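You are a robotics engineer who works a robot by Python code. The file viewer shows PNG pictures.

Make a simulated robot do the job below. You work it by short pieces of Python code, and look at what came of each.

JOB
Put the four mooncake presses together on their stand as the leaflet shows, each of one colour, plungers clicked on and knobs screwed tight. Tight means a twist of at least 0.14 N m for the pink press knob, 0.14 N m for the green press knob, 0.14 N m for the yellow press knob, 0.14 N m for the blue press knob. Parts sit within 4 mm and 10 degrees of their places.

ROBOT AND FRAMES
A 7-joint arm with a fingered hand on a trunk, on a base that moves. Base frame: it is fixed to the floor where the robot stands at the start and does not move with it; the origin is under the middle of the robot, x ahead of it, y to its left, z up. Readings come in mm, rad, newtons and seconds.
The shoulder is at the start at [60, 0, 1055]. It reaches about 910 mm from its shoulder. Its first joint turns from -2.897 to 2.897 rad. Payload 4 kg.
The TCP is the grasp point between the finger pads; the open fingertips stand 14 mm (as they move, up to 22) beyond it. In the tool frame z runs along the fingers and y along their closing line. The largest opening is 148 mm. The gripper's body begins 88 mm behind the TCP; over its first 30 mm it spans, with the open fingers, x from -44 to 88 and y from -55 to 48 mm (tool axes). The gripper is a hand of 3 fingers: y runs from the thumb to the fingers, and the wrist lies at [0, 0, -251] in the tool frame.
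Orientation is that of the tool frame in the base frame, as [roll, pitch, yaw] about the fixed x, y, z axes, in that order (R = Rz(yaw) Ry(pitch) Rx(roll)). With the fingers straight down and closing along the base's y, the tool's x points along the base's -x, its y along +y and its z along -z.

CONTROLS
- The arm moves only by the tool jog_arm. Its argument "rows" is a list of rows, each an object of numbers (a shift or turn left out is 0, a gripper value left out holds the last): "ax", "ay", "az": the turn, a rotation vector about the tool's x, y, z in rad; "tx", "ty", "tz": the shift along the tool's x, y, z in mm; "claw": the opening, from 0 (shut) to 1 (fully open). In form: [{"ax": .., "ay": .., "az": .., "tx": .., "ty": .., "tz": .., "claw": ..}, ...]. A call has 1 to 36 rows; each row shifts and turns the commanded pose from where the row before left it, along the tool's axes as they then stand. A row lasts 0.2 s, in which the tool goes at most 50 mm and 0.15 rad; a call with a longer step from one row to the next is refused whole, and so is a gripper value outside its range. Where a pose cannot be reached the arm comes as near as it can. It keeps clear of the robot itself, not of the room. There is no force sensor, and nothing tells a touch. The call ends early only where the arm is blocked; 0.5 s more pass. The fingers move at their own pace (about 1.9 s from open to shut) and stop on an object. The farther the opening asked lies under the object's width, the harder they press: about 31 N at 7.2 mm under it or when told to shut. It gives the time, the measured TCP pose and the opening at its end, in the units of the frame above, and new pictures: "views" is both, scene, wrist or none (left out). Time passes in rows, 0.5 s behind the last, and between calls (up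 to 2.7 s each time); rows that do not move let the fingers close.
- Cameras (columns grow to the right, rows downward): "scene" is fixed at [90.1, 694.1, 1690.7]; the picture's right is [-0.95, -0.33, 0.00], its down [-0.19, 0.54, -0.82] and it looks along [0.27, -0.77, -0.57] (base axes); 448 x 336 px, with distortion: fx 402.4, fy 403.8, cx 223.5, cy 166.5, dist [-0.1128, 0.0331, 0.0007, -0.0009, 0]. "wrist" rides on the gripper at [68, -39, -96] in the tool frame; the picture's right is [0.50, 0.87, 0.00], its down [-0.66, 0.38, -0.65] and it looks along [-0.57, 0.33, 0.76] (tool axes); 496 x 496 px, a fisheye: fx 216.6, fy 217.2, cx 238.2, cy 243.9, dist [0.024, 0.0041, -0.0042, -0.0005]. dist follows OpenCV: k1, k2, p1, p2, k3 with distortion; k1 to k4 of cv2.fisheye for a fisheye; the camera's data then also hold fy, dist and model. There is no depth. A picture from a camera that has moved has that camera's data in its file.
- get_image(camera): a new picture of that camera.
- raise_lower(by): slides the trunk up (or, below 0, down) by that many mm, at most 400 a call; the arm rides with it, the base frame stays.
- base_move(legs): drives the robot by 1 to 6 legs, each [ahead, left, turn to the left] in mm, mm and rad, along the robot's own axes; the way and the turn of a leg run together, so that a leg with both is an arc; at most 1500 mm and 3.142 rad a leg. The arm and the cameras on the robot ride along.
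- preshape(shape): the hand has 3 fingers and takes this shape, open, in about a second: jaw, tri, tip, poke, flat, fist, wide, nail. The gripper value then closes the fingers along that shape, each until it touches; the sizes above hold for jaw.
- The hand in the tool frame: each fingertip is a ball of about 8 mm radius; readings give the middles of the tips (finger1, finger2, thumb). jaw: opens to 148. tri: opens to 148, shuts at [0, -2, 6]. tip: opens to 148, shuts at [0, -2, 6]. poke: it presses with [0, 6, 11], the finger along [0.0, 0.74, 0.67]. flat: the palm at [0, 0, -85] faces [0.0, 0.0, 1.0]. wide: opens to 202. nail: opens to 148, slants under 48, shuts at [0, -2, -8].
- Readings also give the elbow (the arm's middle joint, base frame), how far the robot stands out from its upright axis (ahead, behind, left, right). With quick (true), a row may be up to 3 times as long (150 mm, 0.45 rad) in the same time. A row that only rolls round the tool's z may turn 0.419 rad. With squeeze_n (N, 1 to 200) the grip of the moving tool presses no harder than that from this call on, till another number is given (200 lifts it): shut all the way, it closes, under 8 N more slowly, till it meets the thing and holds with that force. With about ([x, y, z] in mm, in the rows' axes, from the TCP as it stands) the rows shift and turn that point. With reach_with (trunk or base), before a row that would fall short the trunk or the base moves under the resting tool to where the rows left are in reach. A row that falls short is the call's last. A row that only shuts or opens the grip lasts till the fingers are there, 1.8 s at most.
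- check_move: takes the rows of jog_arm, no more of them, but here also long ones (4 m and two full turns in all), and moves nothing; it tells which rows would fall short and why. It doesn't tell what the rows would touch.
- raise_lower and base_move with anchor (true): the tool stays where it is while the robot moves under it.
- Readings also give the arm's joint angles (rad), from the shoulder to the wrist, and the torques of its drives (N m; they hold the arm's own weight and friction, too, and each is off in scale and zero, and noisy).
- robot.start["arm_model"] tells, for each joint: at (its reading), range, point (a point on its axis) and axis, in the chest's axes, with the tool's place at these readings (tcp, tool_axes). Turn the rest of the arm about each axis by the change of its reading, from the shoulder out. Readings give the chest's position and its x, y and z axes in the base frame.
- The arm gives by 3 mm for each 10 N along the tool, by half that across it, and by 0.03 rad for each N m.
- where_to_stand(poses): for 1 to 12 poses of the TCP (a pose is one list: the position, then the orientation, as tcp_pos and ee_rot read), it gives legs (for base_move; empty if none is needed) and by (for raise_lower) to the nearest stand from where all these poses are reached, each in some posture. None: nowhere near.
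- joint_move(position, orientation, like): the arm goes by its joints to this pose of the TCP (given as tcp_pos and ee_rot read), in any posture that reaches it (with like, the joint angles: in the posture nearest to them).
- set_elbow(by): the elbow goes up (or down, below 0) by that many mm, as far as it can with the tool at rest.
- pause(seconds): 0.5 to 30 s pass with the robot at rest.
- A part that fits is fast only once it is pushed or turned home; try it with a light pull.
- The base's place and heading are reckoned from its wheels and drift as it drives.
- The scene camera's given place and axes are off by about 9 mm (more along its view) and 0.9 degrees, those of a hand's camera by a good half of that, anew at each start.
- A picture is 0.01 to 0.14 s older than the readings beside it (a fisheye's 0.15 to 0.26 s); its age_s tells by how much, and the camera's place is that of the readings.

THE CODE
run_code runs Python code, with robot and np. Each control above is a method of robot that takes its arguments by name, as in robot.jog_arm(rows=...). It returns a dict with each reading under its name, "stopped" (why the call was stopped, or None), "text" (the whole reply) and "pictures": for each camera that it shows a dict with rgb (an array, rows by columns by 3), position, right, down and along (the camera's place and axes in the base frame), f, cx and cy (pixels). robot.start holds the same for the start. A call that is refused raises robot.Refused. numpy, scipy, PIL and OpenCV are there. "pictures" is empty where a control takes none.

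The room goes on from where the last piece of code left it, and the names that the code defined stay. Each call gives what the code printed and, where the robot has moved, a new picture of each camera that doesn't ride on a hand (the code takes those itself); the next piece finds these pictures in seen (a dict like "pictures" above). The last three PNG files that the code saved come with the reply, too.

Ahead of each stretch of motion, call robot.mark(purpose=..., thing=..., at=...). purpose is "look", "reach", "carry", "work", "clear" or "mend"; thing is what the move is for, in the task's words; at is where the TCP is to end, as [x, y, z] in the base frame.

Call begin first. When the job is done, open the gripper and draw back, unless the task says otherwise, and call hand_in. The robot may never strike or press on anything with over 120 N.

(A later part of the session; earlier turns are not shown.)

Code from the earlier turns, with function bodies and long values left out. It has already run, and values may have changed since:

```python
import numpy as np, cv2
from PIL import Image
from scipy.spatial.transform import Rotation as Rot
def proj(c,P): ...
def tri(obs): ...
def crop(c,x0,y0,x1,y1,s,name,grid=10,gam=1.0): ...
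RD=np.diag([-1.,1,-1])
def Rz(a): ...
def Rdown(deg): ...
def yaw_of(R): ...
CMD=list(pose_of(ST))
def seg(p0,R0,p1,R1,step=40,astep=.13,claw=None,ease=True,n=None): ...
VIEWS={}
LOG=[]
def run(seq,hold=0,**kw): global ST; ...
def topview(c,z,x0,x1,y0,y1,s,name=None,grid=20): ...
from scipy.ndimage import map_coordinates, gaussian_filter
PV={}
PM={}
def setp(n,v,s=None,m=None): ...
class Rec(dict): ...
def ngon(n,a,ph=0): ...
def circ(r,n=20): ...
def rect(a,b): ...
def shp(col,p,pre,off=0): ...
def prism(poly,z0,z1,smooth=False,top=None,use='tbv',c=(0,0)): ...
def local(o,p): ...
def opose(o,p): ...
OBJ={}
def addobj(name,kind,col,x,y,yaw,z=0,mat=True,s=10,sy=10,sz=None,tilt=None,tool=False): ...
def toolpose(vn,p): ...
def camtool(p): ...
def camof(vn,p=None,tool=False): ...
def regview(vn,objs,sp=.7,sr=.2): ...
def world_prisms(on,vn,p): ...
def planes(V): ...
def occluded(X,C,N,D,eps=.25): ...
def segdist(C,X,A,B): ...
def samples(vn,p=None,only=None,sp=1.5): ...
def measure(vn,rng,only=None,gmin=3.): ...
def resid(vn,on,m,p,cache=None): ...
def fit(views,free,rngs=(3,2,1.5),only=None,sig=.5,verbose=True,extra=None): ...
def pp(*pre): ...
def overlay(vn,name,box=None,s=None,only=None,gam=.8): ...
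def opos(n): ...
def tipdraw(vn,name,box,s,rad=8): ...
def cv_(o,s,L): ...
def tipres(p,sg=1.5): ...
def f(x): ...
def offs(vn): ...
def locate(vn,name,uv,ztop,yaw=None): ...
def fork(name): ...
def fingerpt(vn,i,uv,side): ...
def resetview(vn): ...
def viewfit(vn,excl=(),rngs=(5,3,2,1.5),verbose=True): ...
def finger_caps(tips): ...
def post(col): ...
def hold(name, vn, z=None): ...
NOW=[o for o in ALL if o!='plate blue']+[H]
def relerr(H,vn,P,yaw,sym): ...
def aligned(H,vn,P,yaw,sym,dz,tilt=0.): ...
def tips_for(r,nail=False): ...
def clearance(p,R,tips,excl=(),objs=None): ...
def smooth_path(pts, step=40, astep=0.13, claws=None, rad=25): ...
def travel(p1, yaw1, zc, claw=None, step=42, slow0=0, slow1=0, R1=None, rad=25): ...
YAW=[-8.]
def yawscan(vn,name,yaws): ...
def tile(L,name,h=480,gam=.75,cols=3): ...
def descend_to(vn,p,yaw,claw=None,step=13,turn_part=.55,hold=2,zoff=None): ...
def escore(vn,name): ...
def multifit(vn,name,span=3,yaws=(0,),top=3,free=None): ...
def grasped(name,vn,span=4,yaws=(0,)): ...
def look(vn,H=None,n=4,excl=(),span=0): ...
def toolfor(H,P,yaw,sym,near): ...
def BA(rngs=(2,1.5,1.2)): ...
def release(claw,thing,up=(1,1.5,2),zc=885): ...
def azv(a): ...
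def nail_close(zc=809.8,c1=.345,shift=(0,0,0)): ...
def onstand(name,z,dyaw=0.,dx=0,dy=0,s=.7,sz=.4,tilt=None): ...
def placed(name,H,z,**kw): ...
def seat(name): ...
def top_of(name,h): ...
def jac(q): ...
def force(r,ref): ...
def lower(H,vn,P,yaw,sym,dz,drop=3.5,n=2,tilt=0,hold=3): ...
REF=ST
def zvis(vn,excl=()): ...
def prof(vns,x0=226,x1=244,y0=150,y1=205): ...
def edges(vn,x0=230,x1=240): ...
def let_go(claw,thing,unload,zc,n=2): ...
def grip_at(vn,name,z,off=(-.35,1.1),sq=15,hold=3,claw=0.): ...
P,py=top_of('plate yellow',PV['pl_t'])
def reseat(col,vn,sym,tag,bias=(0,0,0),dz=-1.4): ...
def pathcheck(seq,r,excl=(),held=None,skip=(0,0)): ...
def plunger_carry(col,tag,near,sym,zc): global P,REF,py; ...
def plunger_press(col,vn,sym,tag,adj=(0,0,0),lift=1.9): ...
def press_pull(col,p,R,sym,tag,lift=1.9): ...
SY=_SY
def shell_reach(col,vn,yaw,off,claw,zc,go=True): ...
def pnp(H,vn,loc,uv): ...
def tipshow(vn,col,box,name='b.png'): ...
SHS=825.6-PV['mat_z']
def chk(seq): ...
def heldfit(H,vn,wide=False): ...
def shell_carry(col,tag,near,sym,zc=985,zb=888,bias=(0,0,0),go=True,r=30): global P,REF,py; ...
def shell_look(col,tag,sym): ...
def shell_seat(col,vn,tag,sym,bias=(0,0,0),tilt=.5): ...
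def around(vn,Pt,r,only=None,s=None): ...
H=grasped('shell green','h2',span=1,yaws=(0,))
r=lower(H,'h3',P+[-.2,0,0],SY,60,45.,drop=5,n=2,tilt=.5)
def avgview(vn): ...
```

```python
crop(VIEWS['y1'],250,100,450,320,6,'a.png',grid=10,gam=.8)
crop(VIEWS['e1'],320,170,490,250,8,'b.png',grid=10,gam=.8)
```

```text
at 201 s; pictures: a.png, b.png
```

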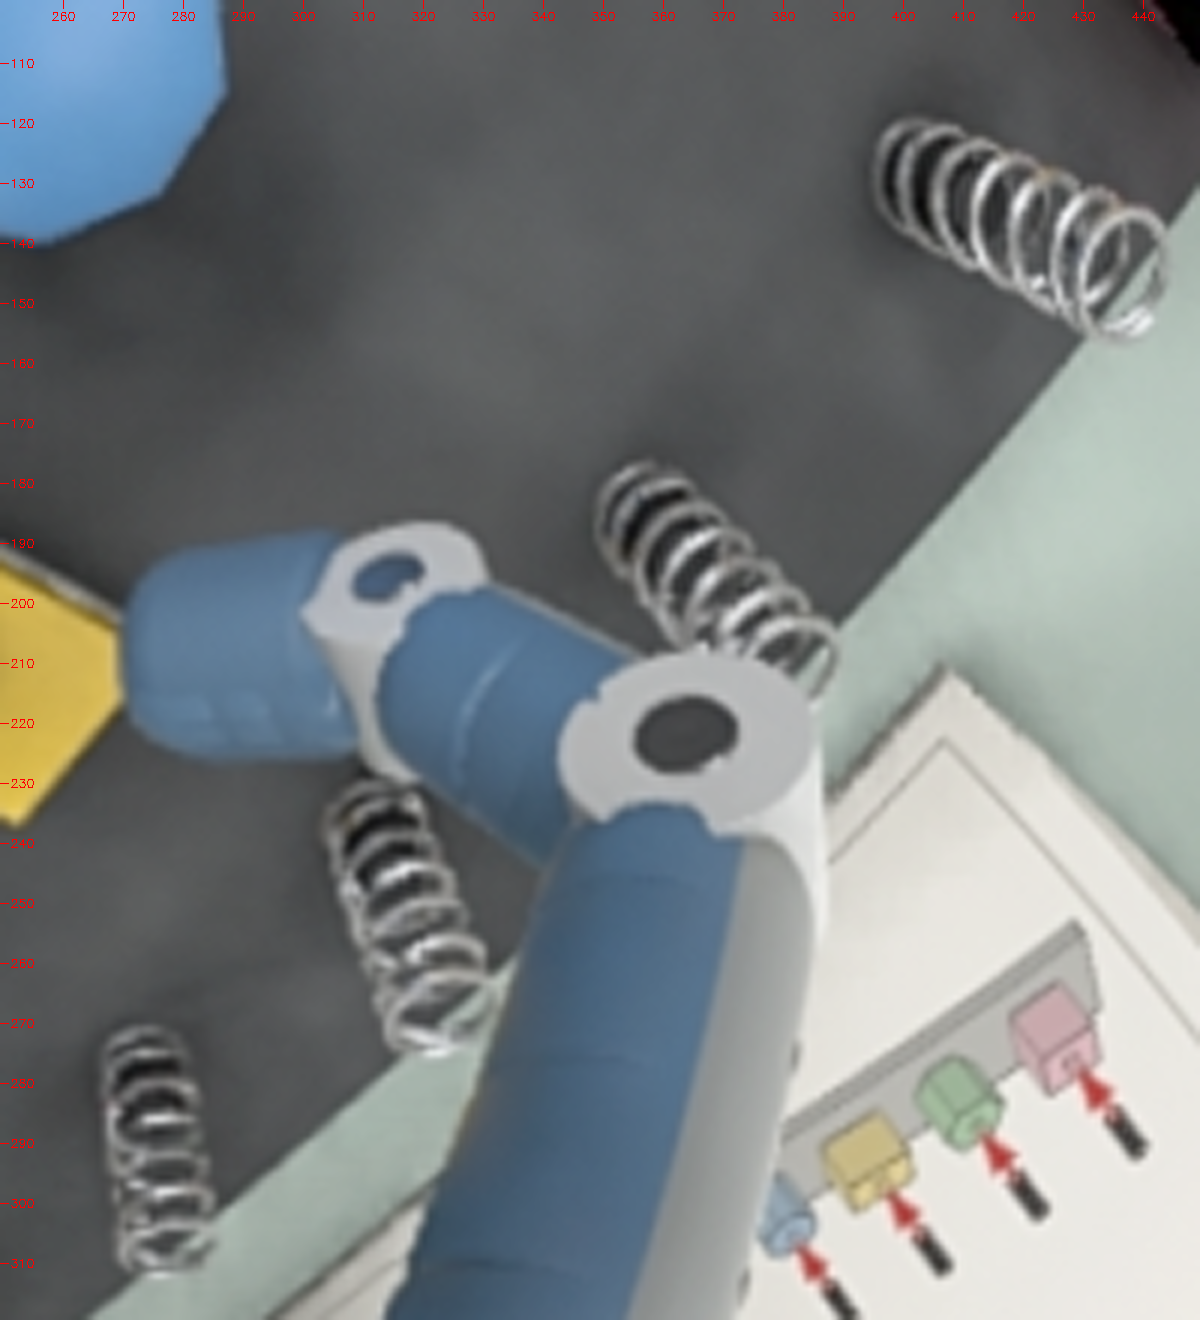

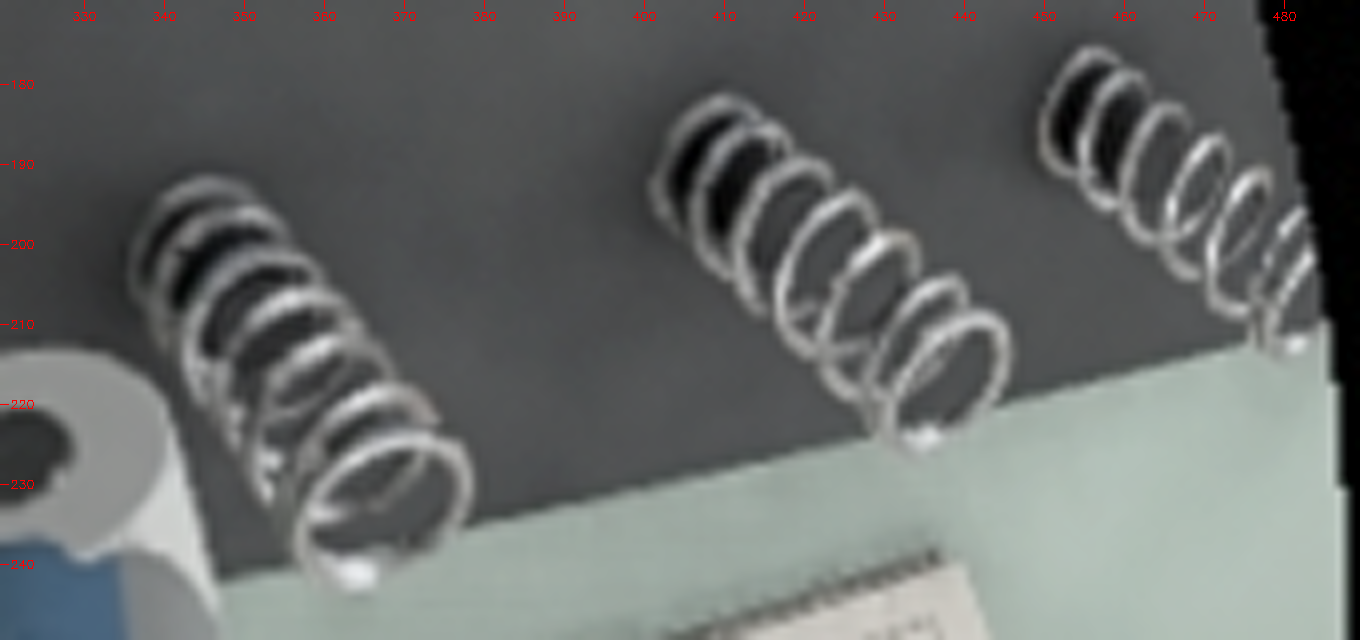

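```python
from scipy.optimize import minimize,differential_evolution
for a,b in ((('y1',(402,130)),('t1',(125,156))),(('y1',(436.8,145)),('t1',(96,180))),(('e1',(344.5,201)),('h1',(386,264.5))),(('e1',(367.5,232.5)),('y1',(276.5,306)))):
    print(tri([(camof(v),np.array([uv],float)) for v,uv in (a,b)]))
def ridge(vn):
    v=VIEWS[vn]
    if 'ridge' not in v:
        g=v['f32'].min(2);g=cv2.resize(g,None,fx=2,fy=2,interpolation=cv2.INTER_CUBIC)
        th=g-cv2.morphologyEx(g,cv2.MORPH_OPEN,cv2.getStructuringElement(cv2.MORPH_ELLIPSE,(11,11)))
        th=np.minimum(th,90);v['ridge']=[gaussian_filter(th,s)-gaussian_filter(th,s*3)*k for s,k in ((1.,.7),(2.5,0))]
    return v['ridge']
SP=dict(R=7.3,h=40.,e=1.2,N=7.,w=.6)
def helix(x,y,ph,sp=SP,n=140):
    t=np.linspace(0,sp['N'],n);z=np.interp(t,[0,1,sp['N']-1,sp['N']],[sp['w'],sp['w']+sp['e'],sp['h']-sp['w']-sp['e'],sp['h']-sp['w']]);a=2*np.pi*t+ph
    return np.stack([x+sp['R']*np.cos(a),y+sp['R']*np.sin(a),z],1)
def visible(vn,X):
    v=VIEWS[vn];c=camof(vn);uv=proj(c,X);ok=(np.hypot(uv[:,0]-238.2,uv[:,1]-243.9)<245)&(uv[:,1]<334)&(uv[:,1]>3)
    tp,TR=toolpose(vn,PV)
    for A,B,r in finger_caps(v['tips']): ok&=segdist(c['position'],X,tp+TR@A,tp+TR@B)>r-2
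    return ok
def hscore(vn,X,ok=None,lev=0,c=None):
    uv=proj(c or camof(vn),X)*2+.5;s=map_coordinates(ridge(vn)[lev],[uv[:,1],uv[:,0]],order=1)
    return (s if ok is None else s*ok).sum()/len(X)
SV={0:['y1','y2','t1','y4'],1:['y1','t1','e1','e2','h1'],2:['y1','e1','e2','h1'],3:['y1','e1','e2','h1','b1']}
SPP={}
mz=np.array([0,0,PV['mat_z']])
for i in range(4):
    x0,y0=opos('spring %d'%i)[:2]+[-6,3];cs={vn:camof(vn) for vn in SV[i]};oks={vn:visible(vn,helix(x0,y0,0)+mz) for vn in SV[i]}
    f=lambda q:-sum(hscore(vn,helix(q[0],q[1],q[2],dict(SP,R=q[3],h=q[4]))+mz,oks[vn],0,cs[vn]) for vn in SV[i])
    s=differential_evolution(f,[(x0-9,x0+9),(y0-9,y0+9),(0,6.3),(6,9),(34,46)],seed=1,popsize=25,maxiter=120,tol=1e-3);SPP[i]=s.x;print(i,s.x,s.fun)
```

```text
(array([ 717.389, -239.029,  806.443]), [0.6, 0.6])
(array([ 716.467, -238.264,  846.369]), [0.0, 0.0])
(array([ 702.509, -418.041,  806.484]), [0.6, 0.6])
(array([ 701.08 , -417.355,  844.812]), [0.7, 0.7])
0 [ 716.674 -238.315    6.101    7.017   40.195] -92.0724868774414
1 [ 712.204 -298.243    0.257    7.218   39.772] -92.07649993896484
2 [ 707.031 -357.86     0.257    7.21    39.803] -75.9623031616211
3 [ 701.886 -417.681    0.668    7.096   40.173] -91.27728
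at 201 s; pictures: none, as the robot has not moved
```

```python
def hdraw(vn,Xs,box,s=None,name=None):
    im=overlay(vn,None,box,s=s,only=[]);s=im.shape[1]/(min(box[2],496)-box[0])
    for X in Xs:
        for u,w in proj(camof(vn),X): cv2.circle(im,(int(round((u-box[0]+.5)*s-.5)),int(round((w-box[1]+.5)*s-.5))),1,(255,0,0),-1)
    if name: Image.fromarray(im).save(name)
    return im
oks={(i,vn):visible(vn,helix(*SPP[i][:3])+mz) for i in range(4) for vn in SV[i]};cs={vn:camof(vn) for i in range(4) for vn in SV[i]}
def f(q):
    sp=dict(SP,R=q[8],h=q[9],e=q[10],N=q[11],w=q[13])
    return -sum(hscore(vn,helix(q[2*i],q[2*i+1],q[12],sp)+mz,oks[i,vn],0,cs[vn]) for i in range(4) for vn in SV[i])
q0=np.r_[np.concatenate([SPP[i][:2] for i in range(4)]),7.15,40,1.2,7,.25,.6]
s=minimize(f,q0,method='Powell',options=dict(xtol=1e-2,ftol=1e-4));print(s.x,s.fun);q=s.x
SP.update(R=q[8],h=q[9],e=q[10],N=q[11],w=q[13]);SPH=q[12]
for i in range(4): setp('spring %d.x'%i,q[2*i]);setp('spring %d.y'%i,q[2*i+1])
setp('sp_r',q[8]+.6);setp('sp_h',q[9])
Xs=[helix(q[2*i],q[2*i+1],SPH,n=260)+mz for i in range(4)]
hdraw('e1',Xs,(320,170,490,250),name='a.png');hdraw('t1',Xs,(20,75,150,200),name='b.png');
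```

```text
[ 717.379 -238.132  712.158 -298.281  706.988 -357.98   701.837 -417.78     7.139   38.595    4.014    6.803    0.336   -1.873] -362.10153
at 201 s; pictures: a.png, b.png
```

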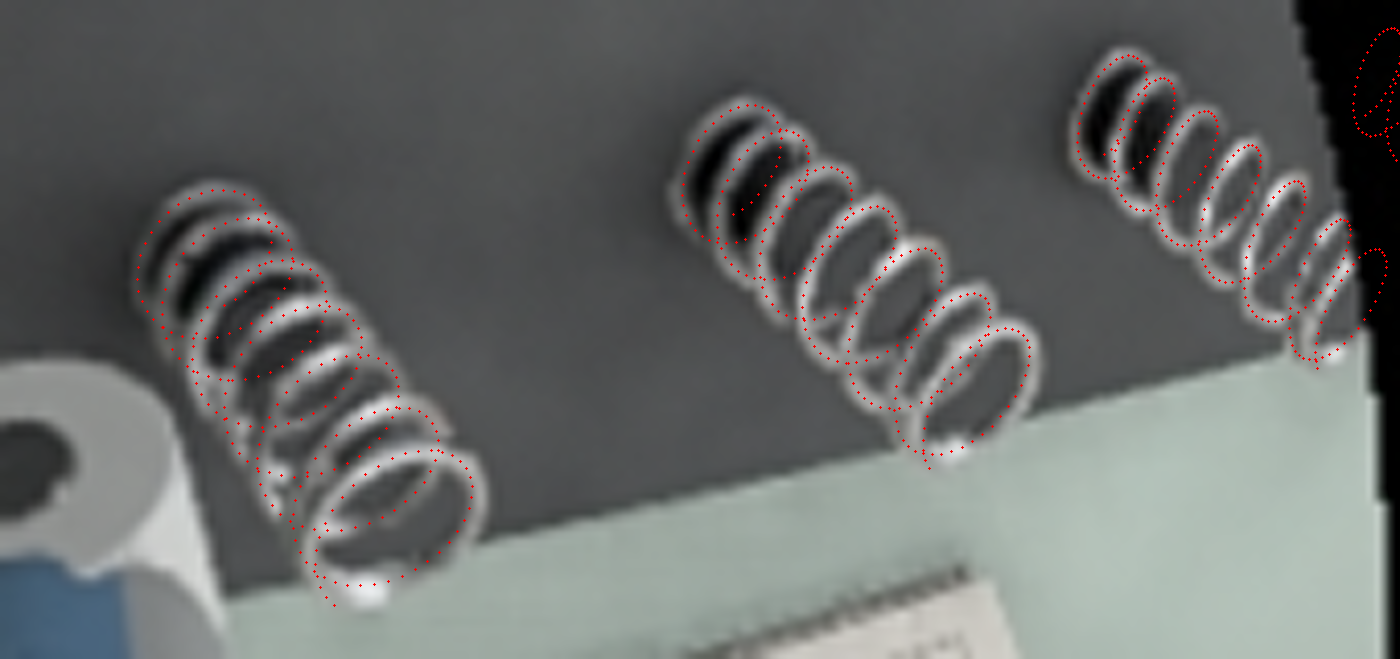

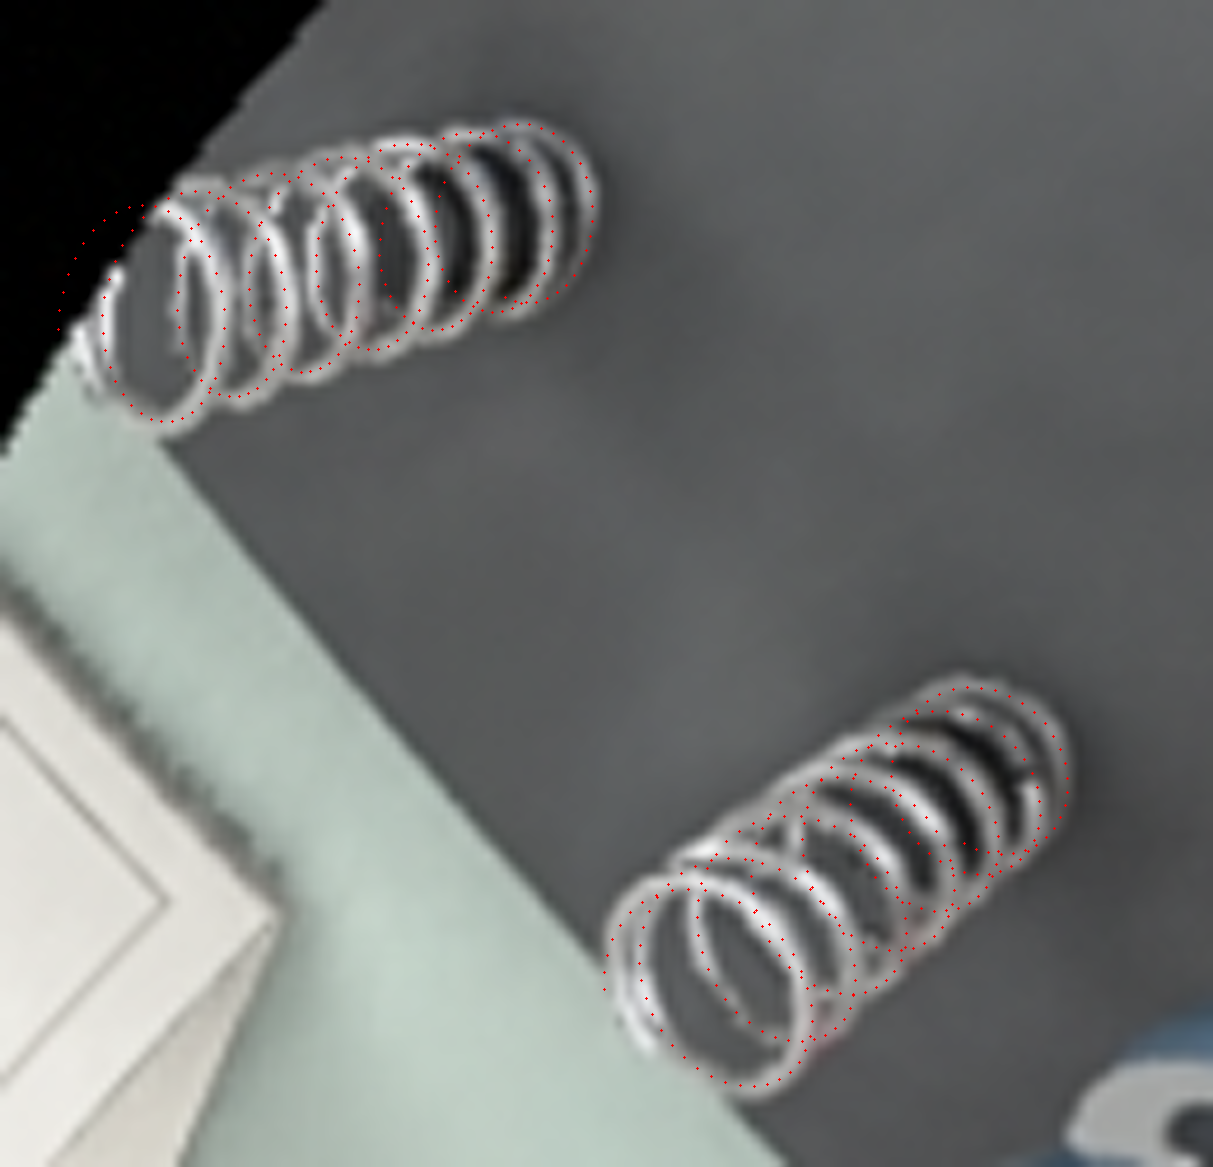

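```python
def helix(x,y,ph,sp=SP,n=140):
    t=np.linspace(0,sp['N'],n);z=np.interp(t,[0,sp['a'],sp['N']-sp['a'],sp['N']],[sp['w'],sp['w']+sp['e'],sp['h']-sp['w']-sp['e'],sp['h']-sp['w']]);a=2*np.pi*t+ph
    return np.stack([x+sp['R']*np.cos(a),y+sp['R']*np.sin(a),z],1)
SP.update(N=7,w=.6,e=.8,a=.8,h=40,R=7.2)
def f(q):
    sp=dict(SP,R=q[8],h=q[9],e=abs(q[10]),a=q[11])
    return -sum(hscore(vn,helix(q[2*i],q[2*i+1],q[12],sp)+mz,oks[i,vn],0,cs[vn]) for i in range(4) for vn in SV[i])
s=minimize(f,np.r_[q[:8],7.2,40,.5,.8,0.],method='Powell',options=dict(xtol=1e-2,ftol=1e-4));print(s.x,s.fun);q=s.x
SP.update(R=q[8],h=q[9],e=abs(q[10]),a=q[11]);SPH=q[12]
for i in range(4): setp('spring %d.x'%i,q[2*i]);setp('spring %d.y'%i,q[2*i+1])
setp('sp_r',q[8]+.65);setp('sp_h',q[9])
def travel2(p1,yaw1,z0,z1,claw=None,step=42,slow0=0,R1=None,rad=22):
    # up to z0, on a slope to z1 over the goal while turning, down to p1
    p0,R0=CMD;p1=np.array(p1,float);R1=Rdown(yaw1) if R1 is None else R1;pts=[p0]
    if z0-p0[2]>3: pts.append(np.array([p0[0],p0[1],z0]))
    if z1-p1[2]>3: pts.append(np.array([p1[0],p1[1],z1]))
    pts.append(p1)
    dense,s=smooth_path([(p,None) for p in pts],rad=rad);L=s[-1]
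    y0=yaw_of(R0);y0+=360*round((YAW[0]-y0)/360);dy=yaw1-y0
    s0=max(0,z0-p0[2]-12);s1=L-max(0,z1-p1[2]-12)
    u=np.linspace(0,L,600);f=np.clip((u-s0)/max(s1-s0,1e-6),0,1)
    vmax=np.minimum(step,np.minimum((9 if slow0 else 16)+.45*u,11+.5*(L-u)))
    cost=np.maximum(np.diff(u)/vmax[1:],np.abs(np.diff(f)*np.radians(dy))/.135);T=np.r_[0,np.cumsum(cost)];n=int(np.ceil(T[-1]))
    E0=R0@Rdown(y0).T;E1=R1@Rdown(yaw1).T;seq=[]
    for t in np.linspace(0,T[-1],n+1)[1:]:
        uu=np.interp(t,T,u);ff=np.interp(uu,u,f);p=np.array([np.interp(uu,s,dense[:,k]) for k in range(3)])
        E=Rot.from_rotvec(Rot.from_matrix(E0).as_rotvec()*(1-ff)+Rot.from_matrix(E1).as_rotvec()*ff).as_matrix()
        seq.append((p,E@Rdown(y0+dy*ff),claw if ff>0 else None))
    YAW[0]=yaw1
    return seq
SGZ=34.
def spring_fit(vn,name,span=3):
    c=camof(vn);x0,y0=opos(name)[:2];ok=visible(vn,helix(x0,y0,SPH)+mz)
    f=lambda q:-hscore(vn,helix(q[0],q[1],SPH)+mz,ok,0,c)
    g=np.arange(-span,span+.01,.5);b=min((f([x0+a,y0+b]),x0+a,y0+b) for a in g for b in g)
    s=minimize(f,b[1:],method='Nelder-Mead',options=dict(initial_simplex=np.array(b[1:])+np.array([[0,0],[.4,0],[0,.4]])));print('spring',s.x,s.x-[x0,y0],s.fun)
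    setp(name+'.x',s.x[0]);setp(name+'.y',s.x[1]);hdraw(vn,[helix(*s.x,SPH,n=260)+mz],(160,150,310,290),name='a.png')
def spring_reach(i,vn,yaw=-34.9,claw=.21,z0=958):
    name='spring %d'%i;t=opos(name)-Rz(np.radians(yaw))@[-.35,1.1,0];t[2]=PV['mat_z']+SGZ
    y0=YAW[0];seq=travel2(t+[0,0,.3],yaw,z0,905,claw=claw)
    c=pathcheck(seq,claw*74+8,[name],skip=(4,0));print(t,clearance(t,Rdown(yaw),tips_for(claw*74+8)))
    if c<4: YAW[0]=y0;return
    robot.mark(purpose='reach',thing='spring',at=list(t))
    run(seq,hold=3);look(vn,excl=[name]);spring_fit(vn,name)
let_go(.38,'green shell',2.,958,n=1)
placed('shell green',H,SHS+.3)
spring_reach(0,'r1')
```

```text
[ 717.281 -238.119  712.096 -298.211  706.86  -358.069  701.751 -417.808    7.167   39.576    0.       0.794    0.036] -356.84088
t 202.6 tcp [ 433.2 -261.4  859.4] err [-0.701  0.199  0.33 ] yaw -34.47 rerr [-0.246  0.038 -0.129] w 57.1 q [-1.028, 0.408, -0.927, 2.347, 0.564, 0.606, -1.309] tau [-0.11, -7.47, -0.86, -2.98, -0.15, 0.16, 0.12] chest [58.9, -320.7, 1054.8]
min clearance (13.5, 'spring 1', 12) of 13
[ 716.939 -239.222  841.169] [(0.3, 'spring 0'), (13.5, 'spring 1')]
t 205.9 tcp [ 717.1 -238.3  841.5] err [0.161 0.922 0.031] yaw -34.87 rerr [ 0.089 -0.132  0.03 ] w 30.8 q [-0.492, 1.1, -0.75, 1.082, 0.712, 1.199, -1.175] tau [-0.17, -18.49, -2.82, -3.96, -0.12, 0.11, 0.07] chest [59.6, -320.2, 1055.3]
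r1 n 102 med|r| 0.13; 
spring [ 716.753 -238.871] [-0.528 -0.751] -17.874292373657227
at 206 s; pictures: scene, a.png
```

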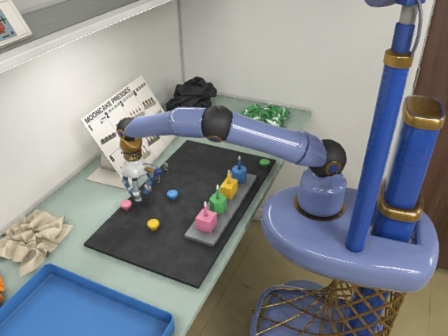

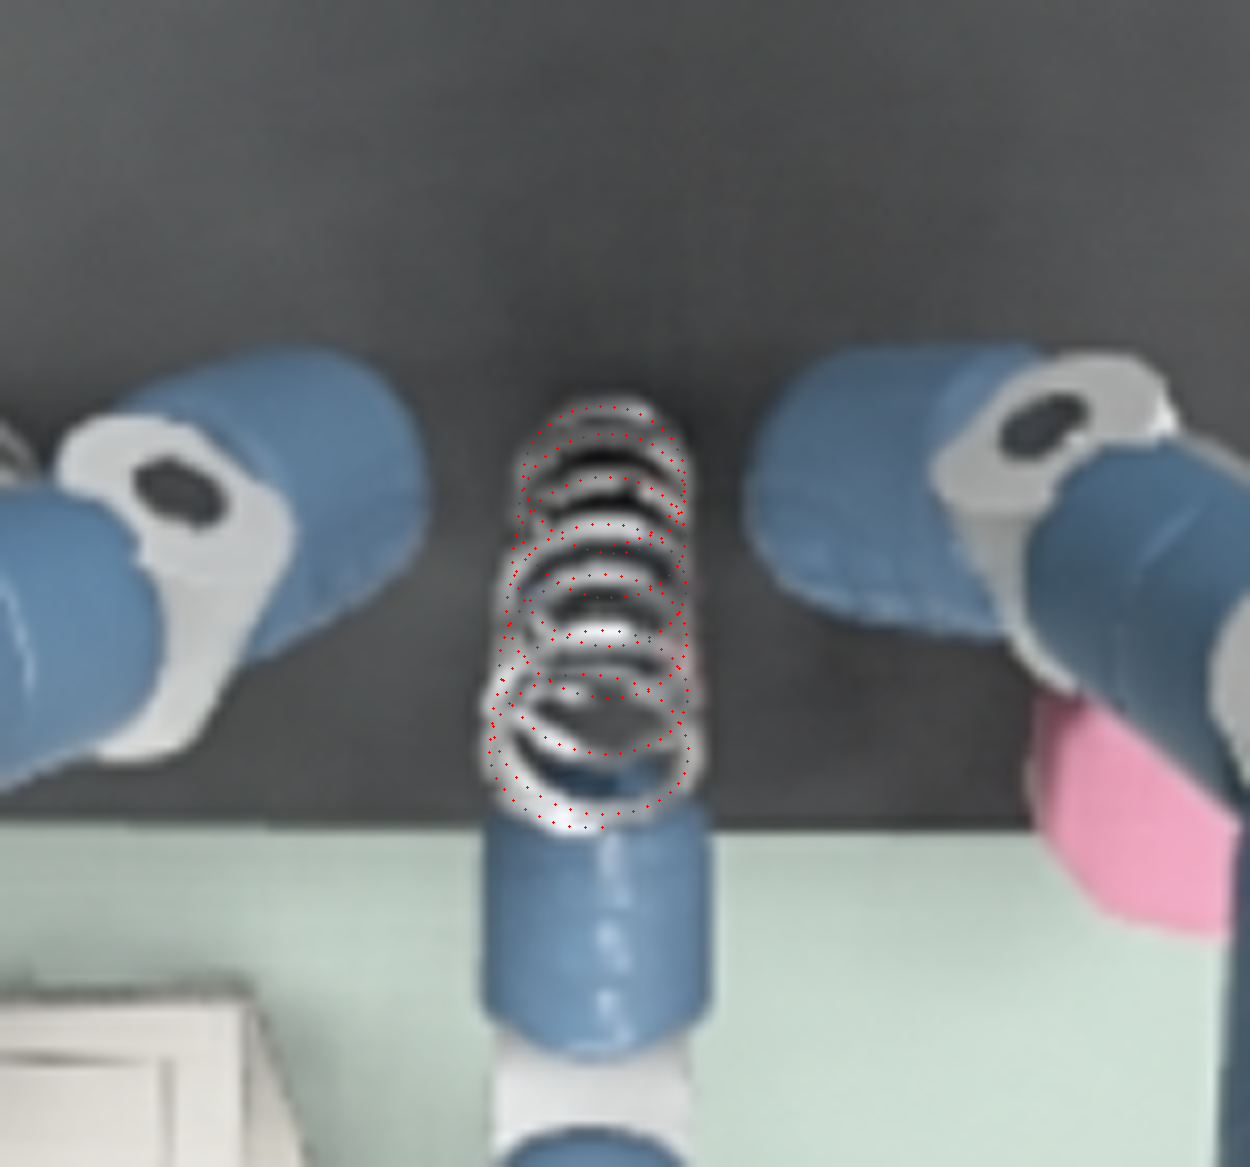

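```python
def held_helix(H,vn,n=140,d=np.zeros(6)):
    R,t=opose(OBJ[H],PV);tp,TR=toolpose(vn,PV);A=TR@RD
    return (helix(0,0,SPH,n=n)@R.T+t)@A.T+tp
def spring_held(H,vn,zs=.7,name='a.png',box=(160,150,310,290)):
    keys=[H+k for k in('.x','.y','.z','.rx','.ry','.yaw')];k0=np.array([PV[n] for n in keys]);c=camof(vn);ok=visible(vn,held_helix(H,vn))
    def f(x):
        for n,v in zip(keys,x): PV[n]=v
        return -hscore(vn,held_helix(H,vn),ok,0,c)+.15*((x[2]-k0[2])/zs)**2+.1*((x[5]-k0[5])/8)**2
    s=differential_evolution(f,[(a-b,a+b) for a,b in zip(k0,(3,3,2,5,5,15))],seed=1,popsize=12,maxiter=60,tol=2e-3,x0=k0);f(s.x)
    for n,v in zip(keys,s.x): PM[n]=v
    print('held spring',s.x,s.fun);return hdraw(vn,[held_helix(H,vn,260)],box,name=name)
def spring_grip(i,vn,vn2,sq=7):
    global H
    name='spring %d'%i;grip_at(vn,name,PV['mat_z']+SGZ,sq=sq,hold=2)
    look(vn2,excl=[name]);H=hold(name,vn2);NOW.remove(name);NOW.append(H);spring_held(H,vn2)
spring_grip(0,'r1','r2')
```

```text
corr [ 0.517 -0.755 -1.135]
t 207.5 tcp [ 716.9 -240.3  841.6] err [-0.556 -0.324  1.266] yaw -34.87 rerr [ 0.024 -0.226  0.03 ] w 12.5 q [-0.49, 1.103, -0.75, 1.08, 0.712, 1.197, -1.176] tau [-0.12, -17.89, -2.8, -4.16, -0.1, 0.13, 0.11] chest [59.6, -320.2, 1055.3]
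[[11.0, 6.2, 5.8], [-11.5, 5.3, 5.3], [-0.5, -13.0, 6.0]]
r2 n 94 med|r| 0.12; 
held spring [ -0.523   1.463 -34.053   1.297   2.358  28.152] -6.846232665634935
at 208 s; pictures: scene, a.png
```

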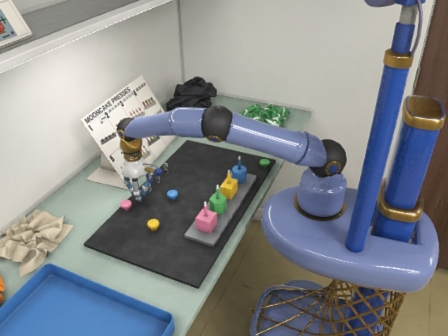

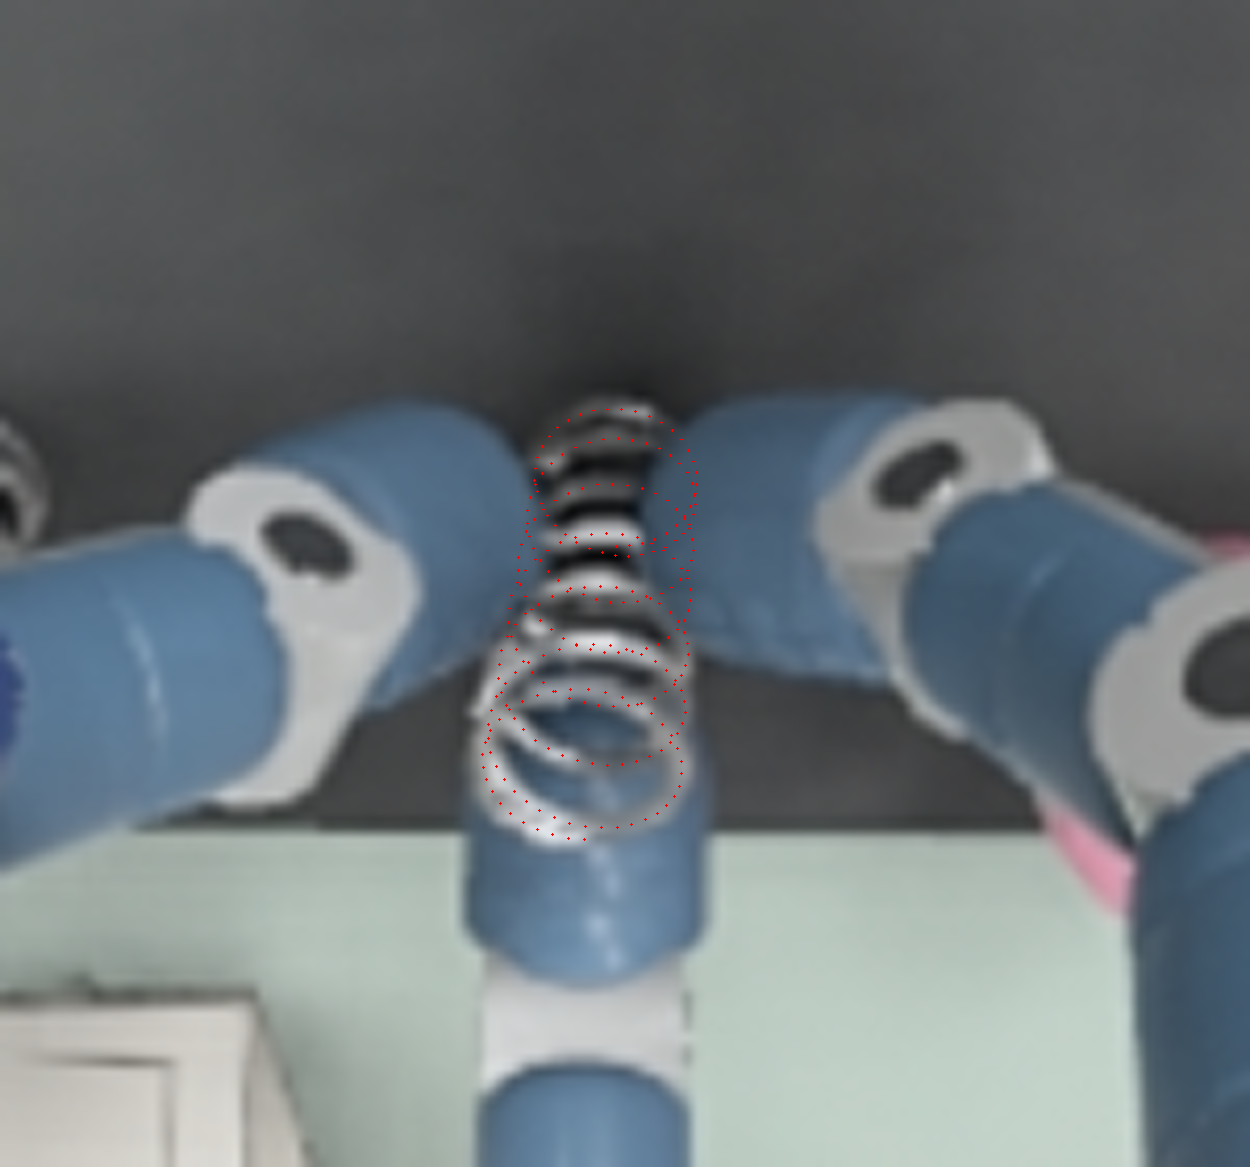

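```python
def spring_held(H,vn,zs=.7,name='a.png',box=(160,150,310,290)):
    keys=[H+k for k in('.x','.y','.z','.rx','.ry','.yaw')];k0=np.array([PV[n] for n in keys]);c=camof(vn)
    def f(x):
        for n,v in zip(keys,x): PV[n]=v
        return -hscore(vn,held_helix(H,vn),None,0,c)+.15*((x[2]-k0[2])/zs)**2+.1*((x[5]-k0[5])/8)**2
    s=differential_evolution(f,[(a-b,a+b) for a,b in zip(k0,(3,3,2,5,5,15))],seed=1,popsize=12,maxiter=80,tol=2e-3,x0=k0);f(s.x)
    for n,v in zip(keys,s.x): PM[n]=v
    print('held spring',s.x,s.fun);return hdraw(vn,[held_helix(H,vn,260)],box,name=name)
setp(H+'.yaw',34.9);setp(H+'.z',-34.3);spring_held(H,'r2')
def upright(H,yaw,k=1.):
    R,t=opose(OBJ[H],PV);A=Rz(np.radians(yaw));ax=np.cross(A@R[:,2],[0,0,1.]);Q=Rot.from_rotvec(ax*k).as_matrix()
    return Q@A@RD,Q@A@t
def tiptop(col):
    R,t=opose(OBJ['plunger '+col],PV);return t+R@[0,0,PV['tip_h']]
def spring_carry(col,tag,yaw=-34.9,k=.8,bias=(0,0,0),gap=5):
    global P,REF
    P=tiptop(col);R1,t=upright(H,yaw,k);p=P+[0,0,gap]-t
    y0=YAW[0];seq=travel2(p-bias,yaw,900,p[2]+16,slow0=1,R1=R1,rad=14)
    if pathcheck(seq,14,[],held=(9,-35),skip=(2,1))<4: YAW[0]=y0;return
    robot.mark(purpose='carry',thing='spring',at=list(p-[0,0,gap+53]))
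    REF=run(seq,hold=3);spring_look(col,tag)
def spring_look(col,tag):
    look(tag);im=spring_held(H,tag,name=None,box=(170,140,300,280));e=relerr(H,tag,P,0,1e-6);box=(170,140,300,280);s=im.shape[1]/130
    X=np.c_[circ(PV['tip_r'],24),np.zeros(24)]+P
    for u,w in proj(camof(tag),X): cv2.circle(im,(int(round((u-box[0]+.5)*s-.5)),int(round((w-box[1]+.5)*s-.5))),2,(0,255,0),-1)
    Image.fromarray(im).save('b.png');return e
spring_carry('pink','r3')
```

```text
held spring [  0.072  -0.715 -34.317  -2.212   1.919  40.634] -16.256726787937083
min clearance (16.7, 'held-plunger pink', 9) of 12
t 210.6 tcp [ 441.  -168.7  962.9] err [-0.544  0.833  0.234] yaw -34.77 rerr [-0.335  0.148  0.101] w 12.4 q [-1.524, 0.237, -1.185, 2.142, 0.272, 0.89, -0.784] tau [0.37, -4.53, -0.17, -4.82, -0.09, 0.13, 0.06] chest [59.5, -320.3, 1055.2]
r3 n 1276 med|r| 0.31; 
held spring [ -1.026   1.783 -34.135   0.028   3.059  34.365] -16.355947886097987
part-target [-0.084  2.271  5.568] yaw err -0.00 tilt [2.092 0.13 ]
at 211 s; pictures: scene, a.png, b.png
```

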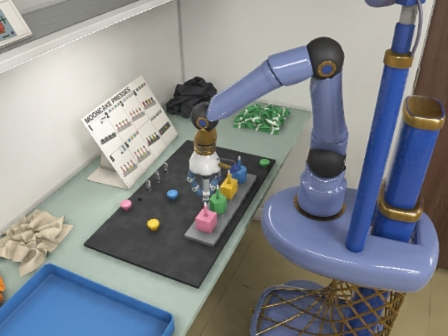

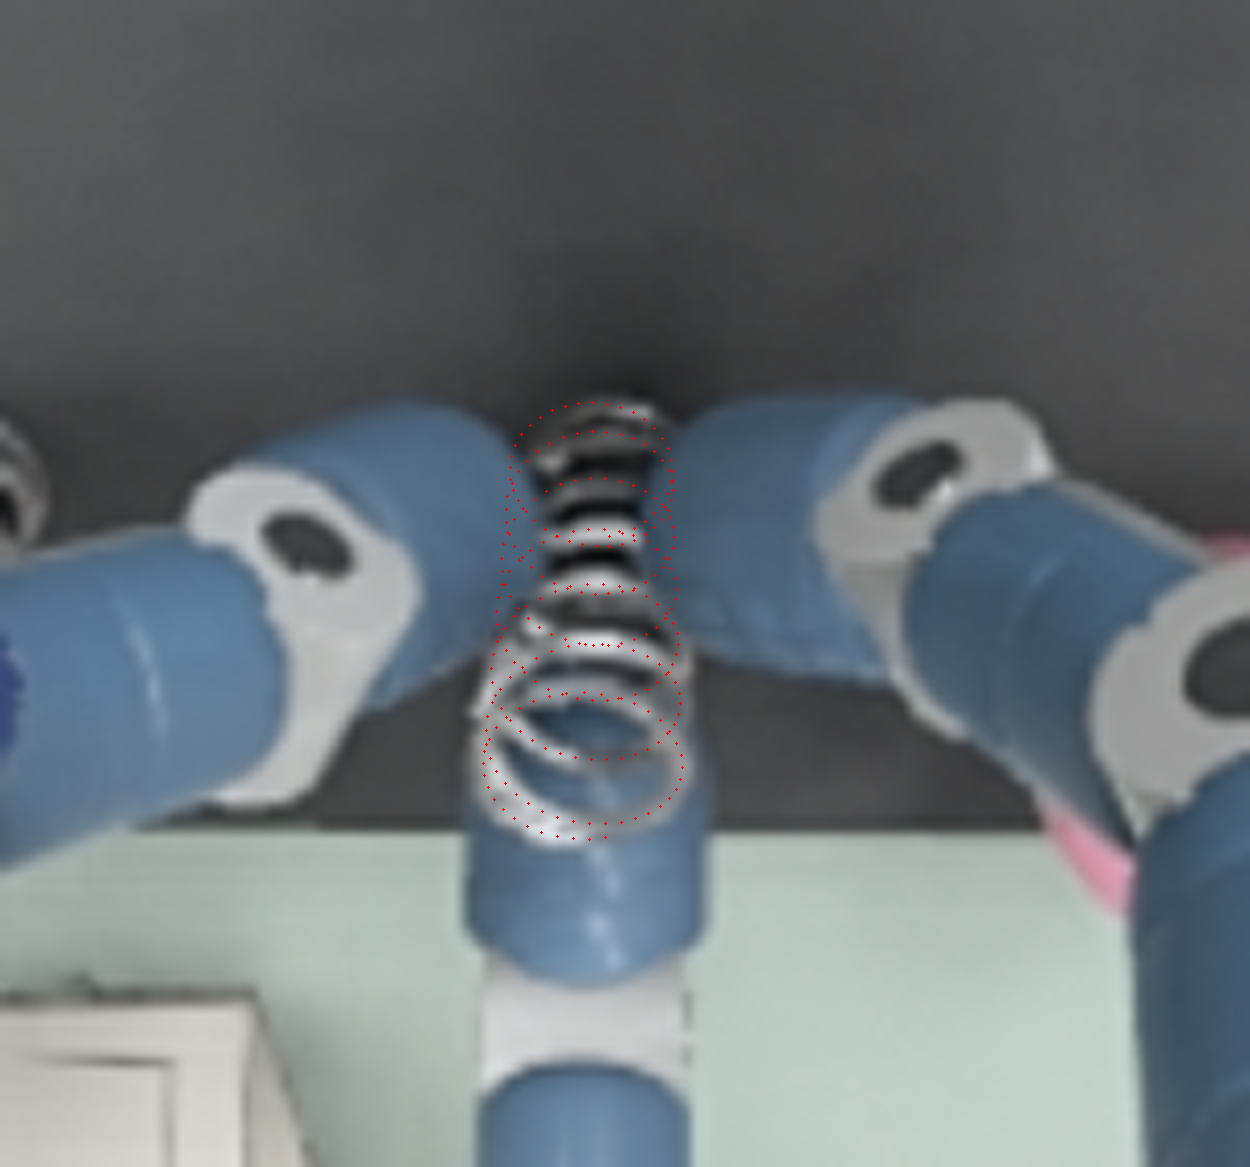

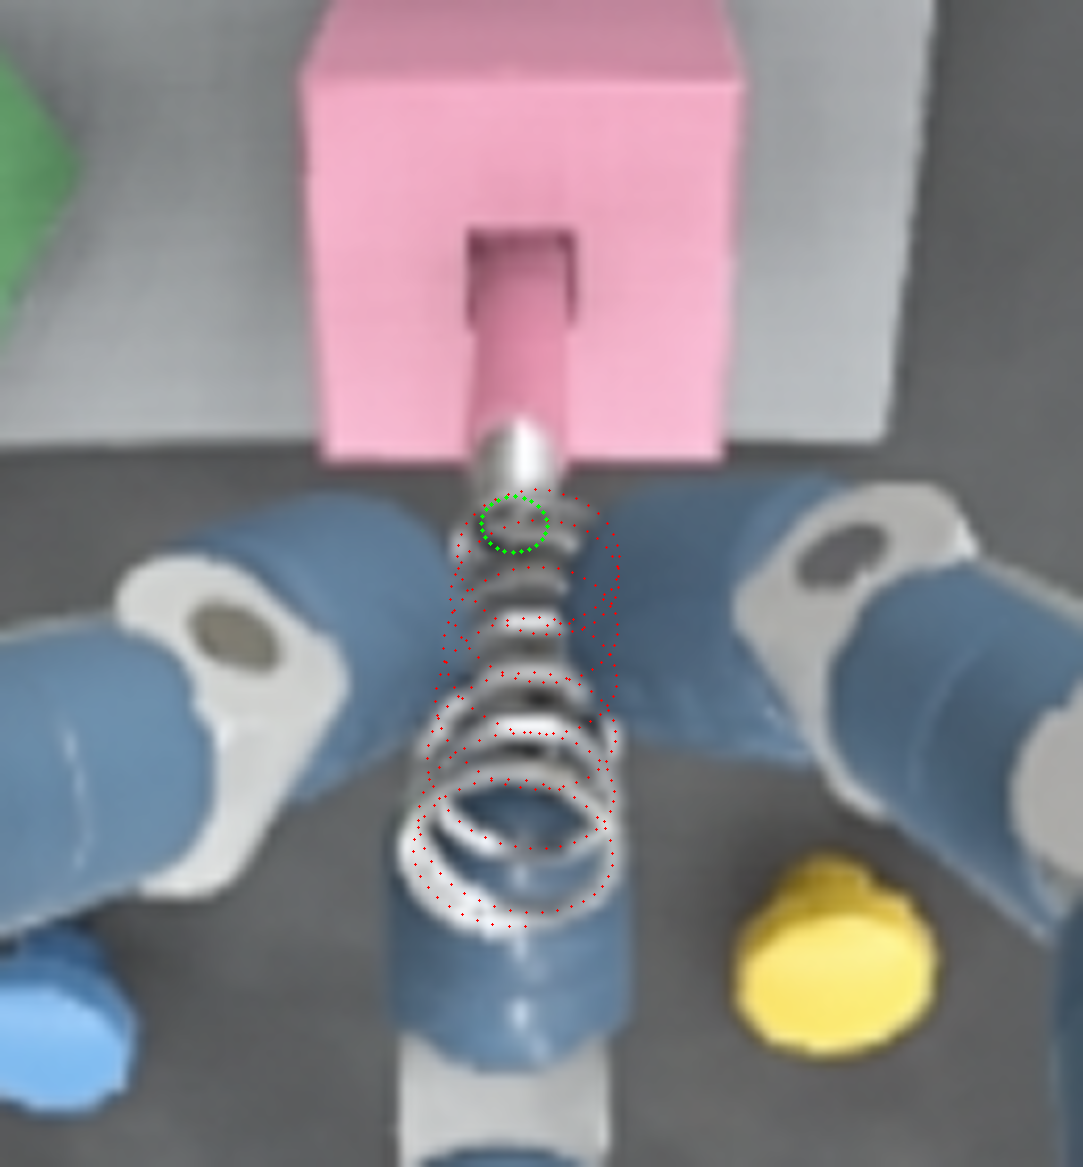

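```python
r=lower(H,'r3',P+[0,.6,0],0,1e-6,-9.,drop=2,n=2,tilt=.7);print(force(r,REF))
e=spring_look('pink','r4')
```

```text
part-target [-0.084  1.671  5.568] yaw err -0.00 tilt [2.092 0.13 ]
t 212.1 tcp [ 441.1 -171.4  947.1] err [-0.473 -1.068 -1.042] yaw -34.95 rerr [-0.104 -0.228 -0.099] w 12.5 q [-1.517, 0.291, -1.182, 2.161, 0.318, 0.855, -0.817] tau [-0.07, -5.79, -0.66, -4.65, -0.15, 0.12, 0.1] chest [60.0, -320.6, 1055.4]
[ 0.378  0.254 -1.557]
r4 n 1230 med|r| 0.31; 
held spring [ -1.345   1.408 -33.933  -0.153   2.934  20.13 ] -16.80893260404713
part-target [-0.823  0.695 -9.778] yaw err 0.00 tilt [ 0.615 -0.129]
at 212 s; pictures: scene, b.png
```

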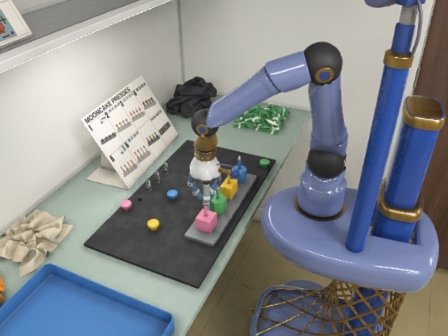

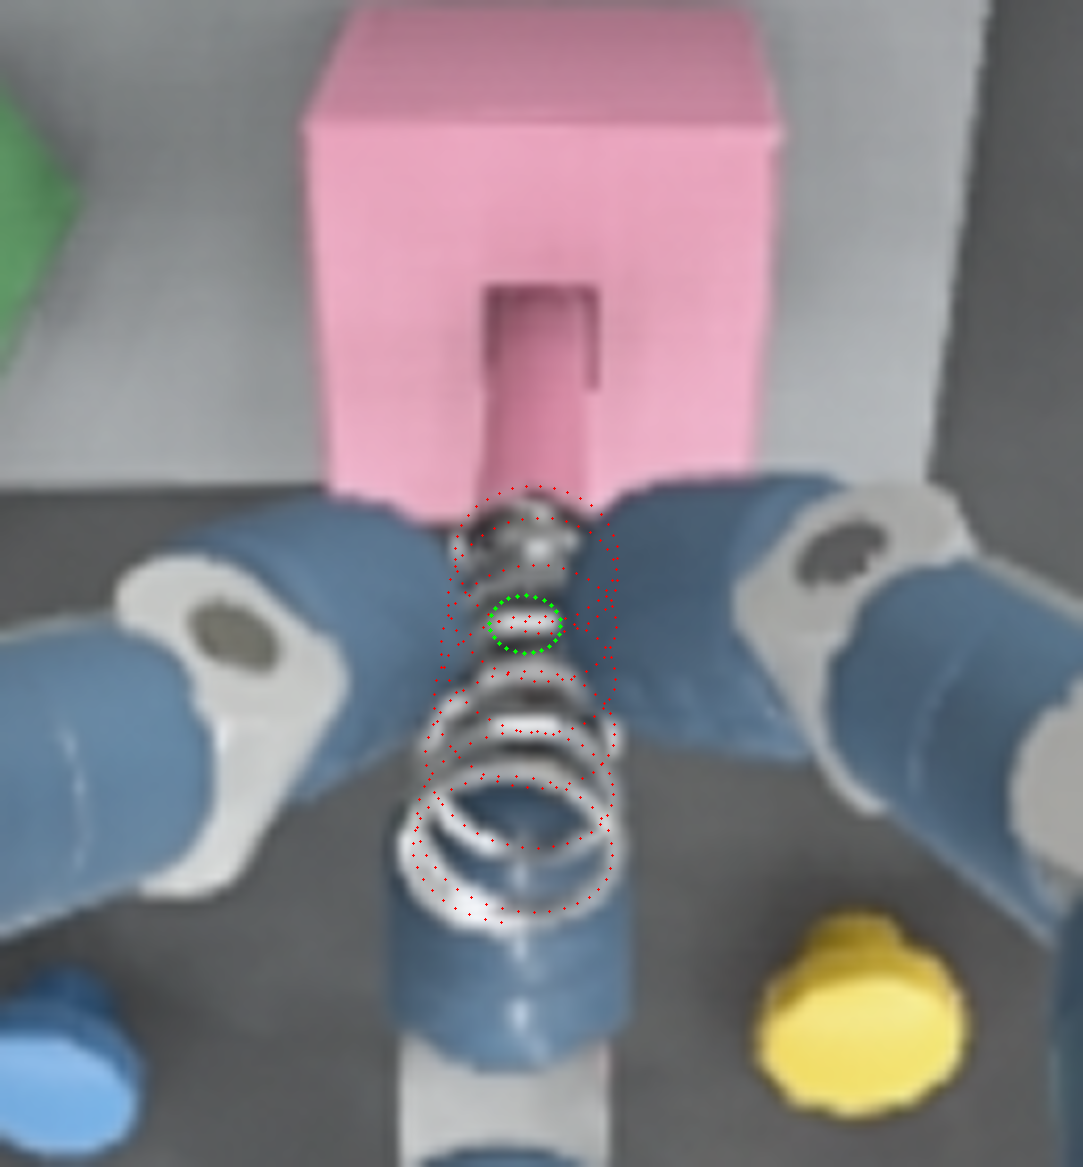

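```python
def spring_seat(col,vn,tag,bias=(0,0,0)):
    zs=PV['mat_z']+SHS+PV['sh_h']+.2-P[2]
    p,R=aligned(H,vn,P+bias,0,1e-6,-19.,tilt=0);mid=np.array([p[0],p[1],CMD[0][2]-1.5])
    r=run([(mid,R,None)]+seg(mid,R,p,R,n=2,ease=False));F=force(r,REF);print(F)
    if F[2]<3.5:
        d=-19-zs;r=run([(p-[0,0,u*d],R,None) for u in (.2,.48,.74,.92,1.0)],hold=3);print(force(r,REF))
    else: run([(p,R,None)])
    return spring_look(col,tag)
e=spring_seat('pink','r4','r5',bias=(-.4,.6,0))
```

```text
part-target [-0.423  0.095 -9.778] yaw err 0.00 tilt [ 0.615 -0.129]
t 213.1 tcp [ 440.6 -169.9  938.2] err [-1.396  0.526 -0.72 ] yaw -34.96 rerr [-0.198 -0.162 -0.104] w 13.5 q [-1.484, 0.314, -1.148, 2.173, 0.347, 0.831, -0.841] tau [-0.13, -6.51, -0.87, -4.73, -0.2, 0.14, 0.12] chest [60.0, -320.6, 1055.4]
[ 0.688  0.496 -3.274]
t 214.9 tcp [ 442.8 -171.3  904.3] err [ 0.804 -0.874 -1.138] yaw -34.90 rerr [-0.071 -0.181 -0.041] w 13.5 q [-1.372, 0.384, -1.042, 2.21, 0.447, 0.745, -0.929] tau [0.0, -7.37, -0.91, -3.8, -0.13, 0.16, 0.08] chest [60.0, -320.6, 1055.4]
[ 1.258  0.739 -3.222]
r5 n 1167 med|r| 0.25; 
held spring [  0.027  -0.612 -33.83   -4.537   0.944  23.801] -14.192254555902217
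part-target [  0.269  -2.101 -52.965] yaw err -0.00 tilt [-4.178  0.645]
at 215 s; pictures: scene, b.png
```

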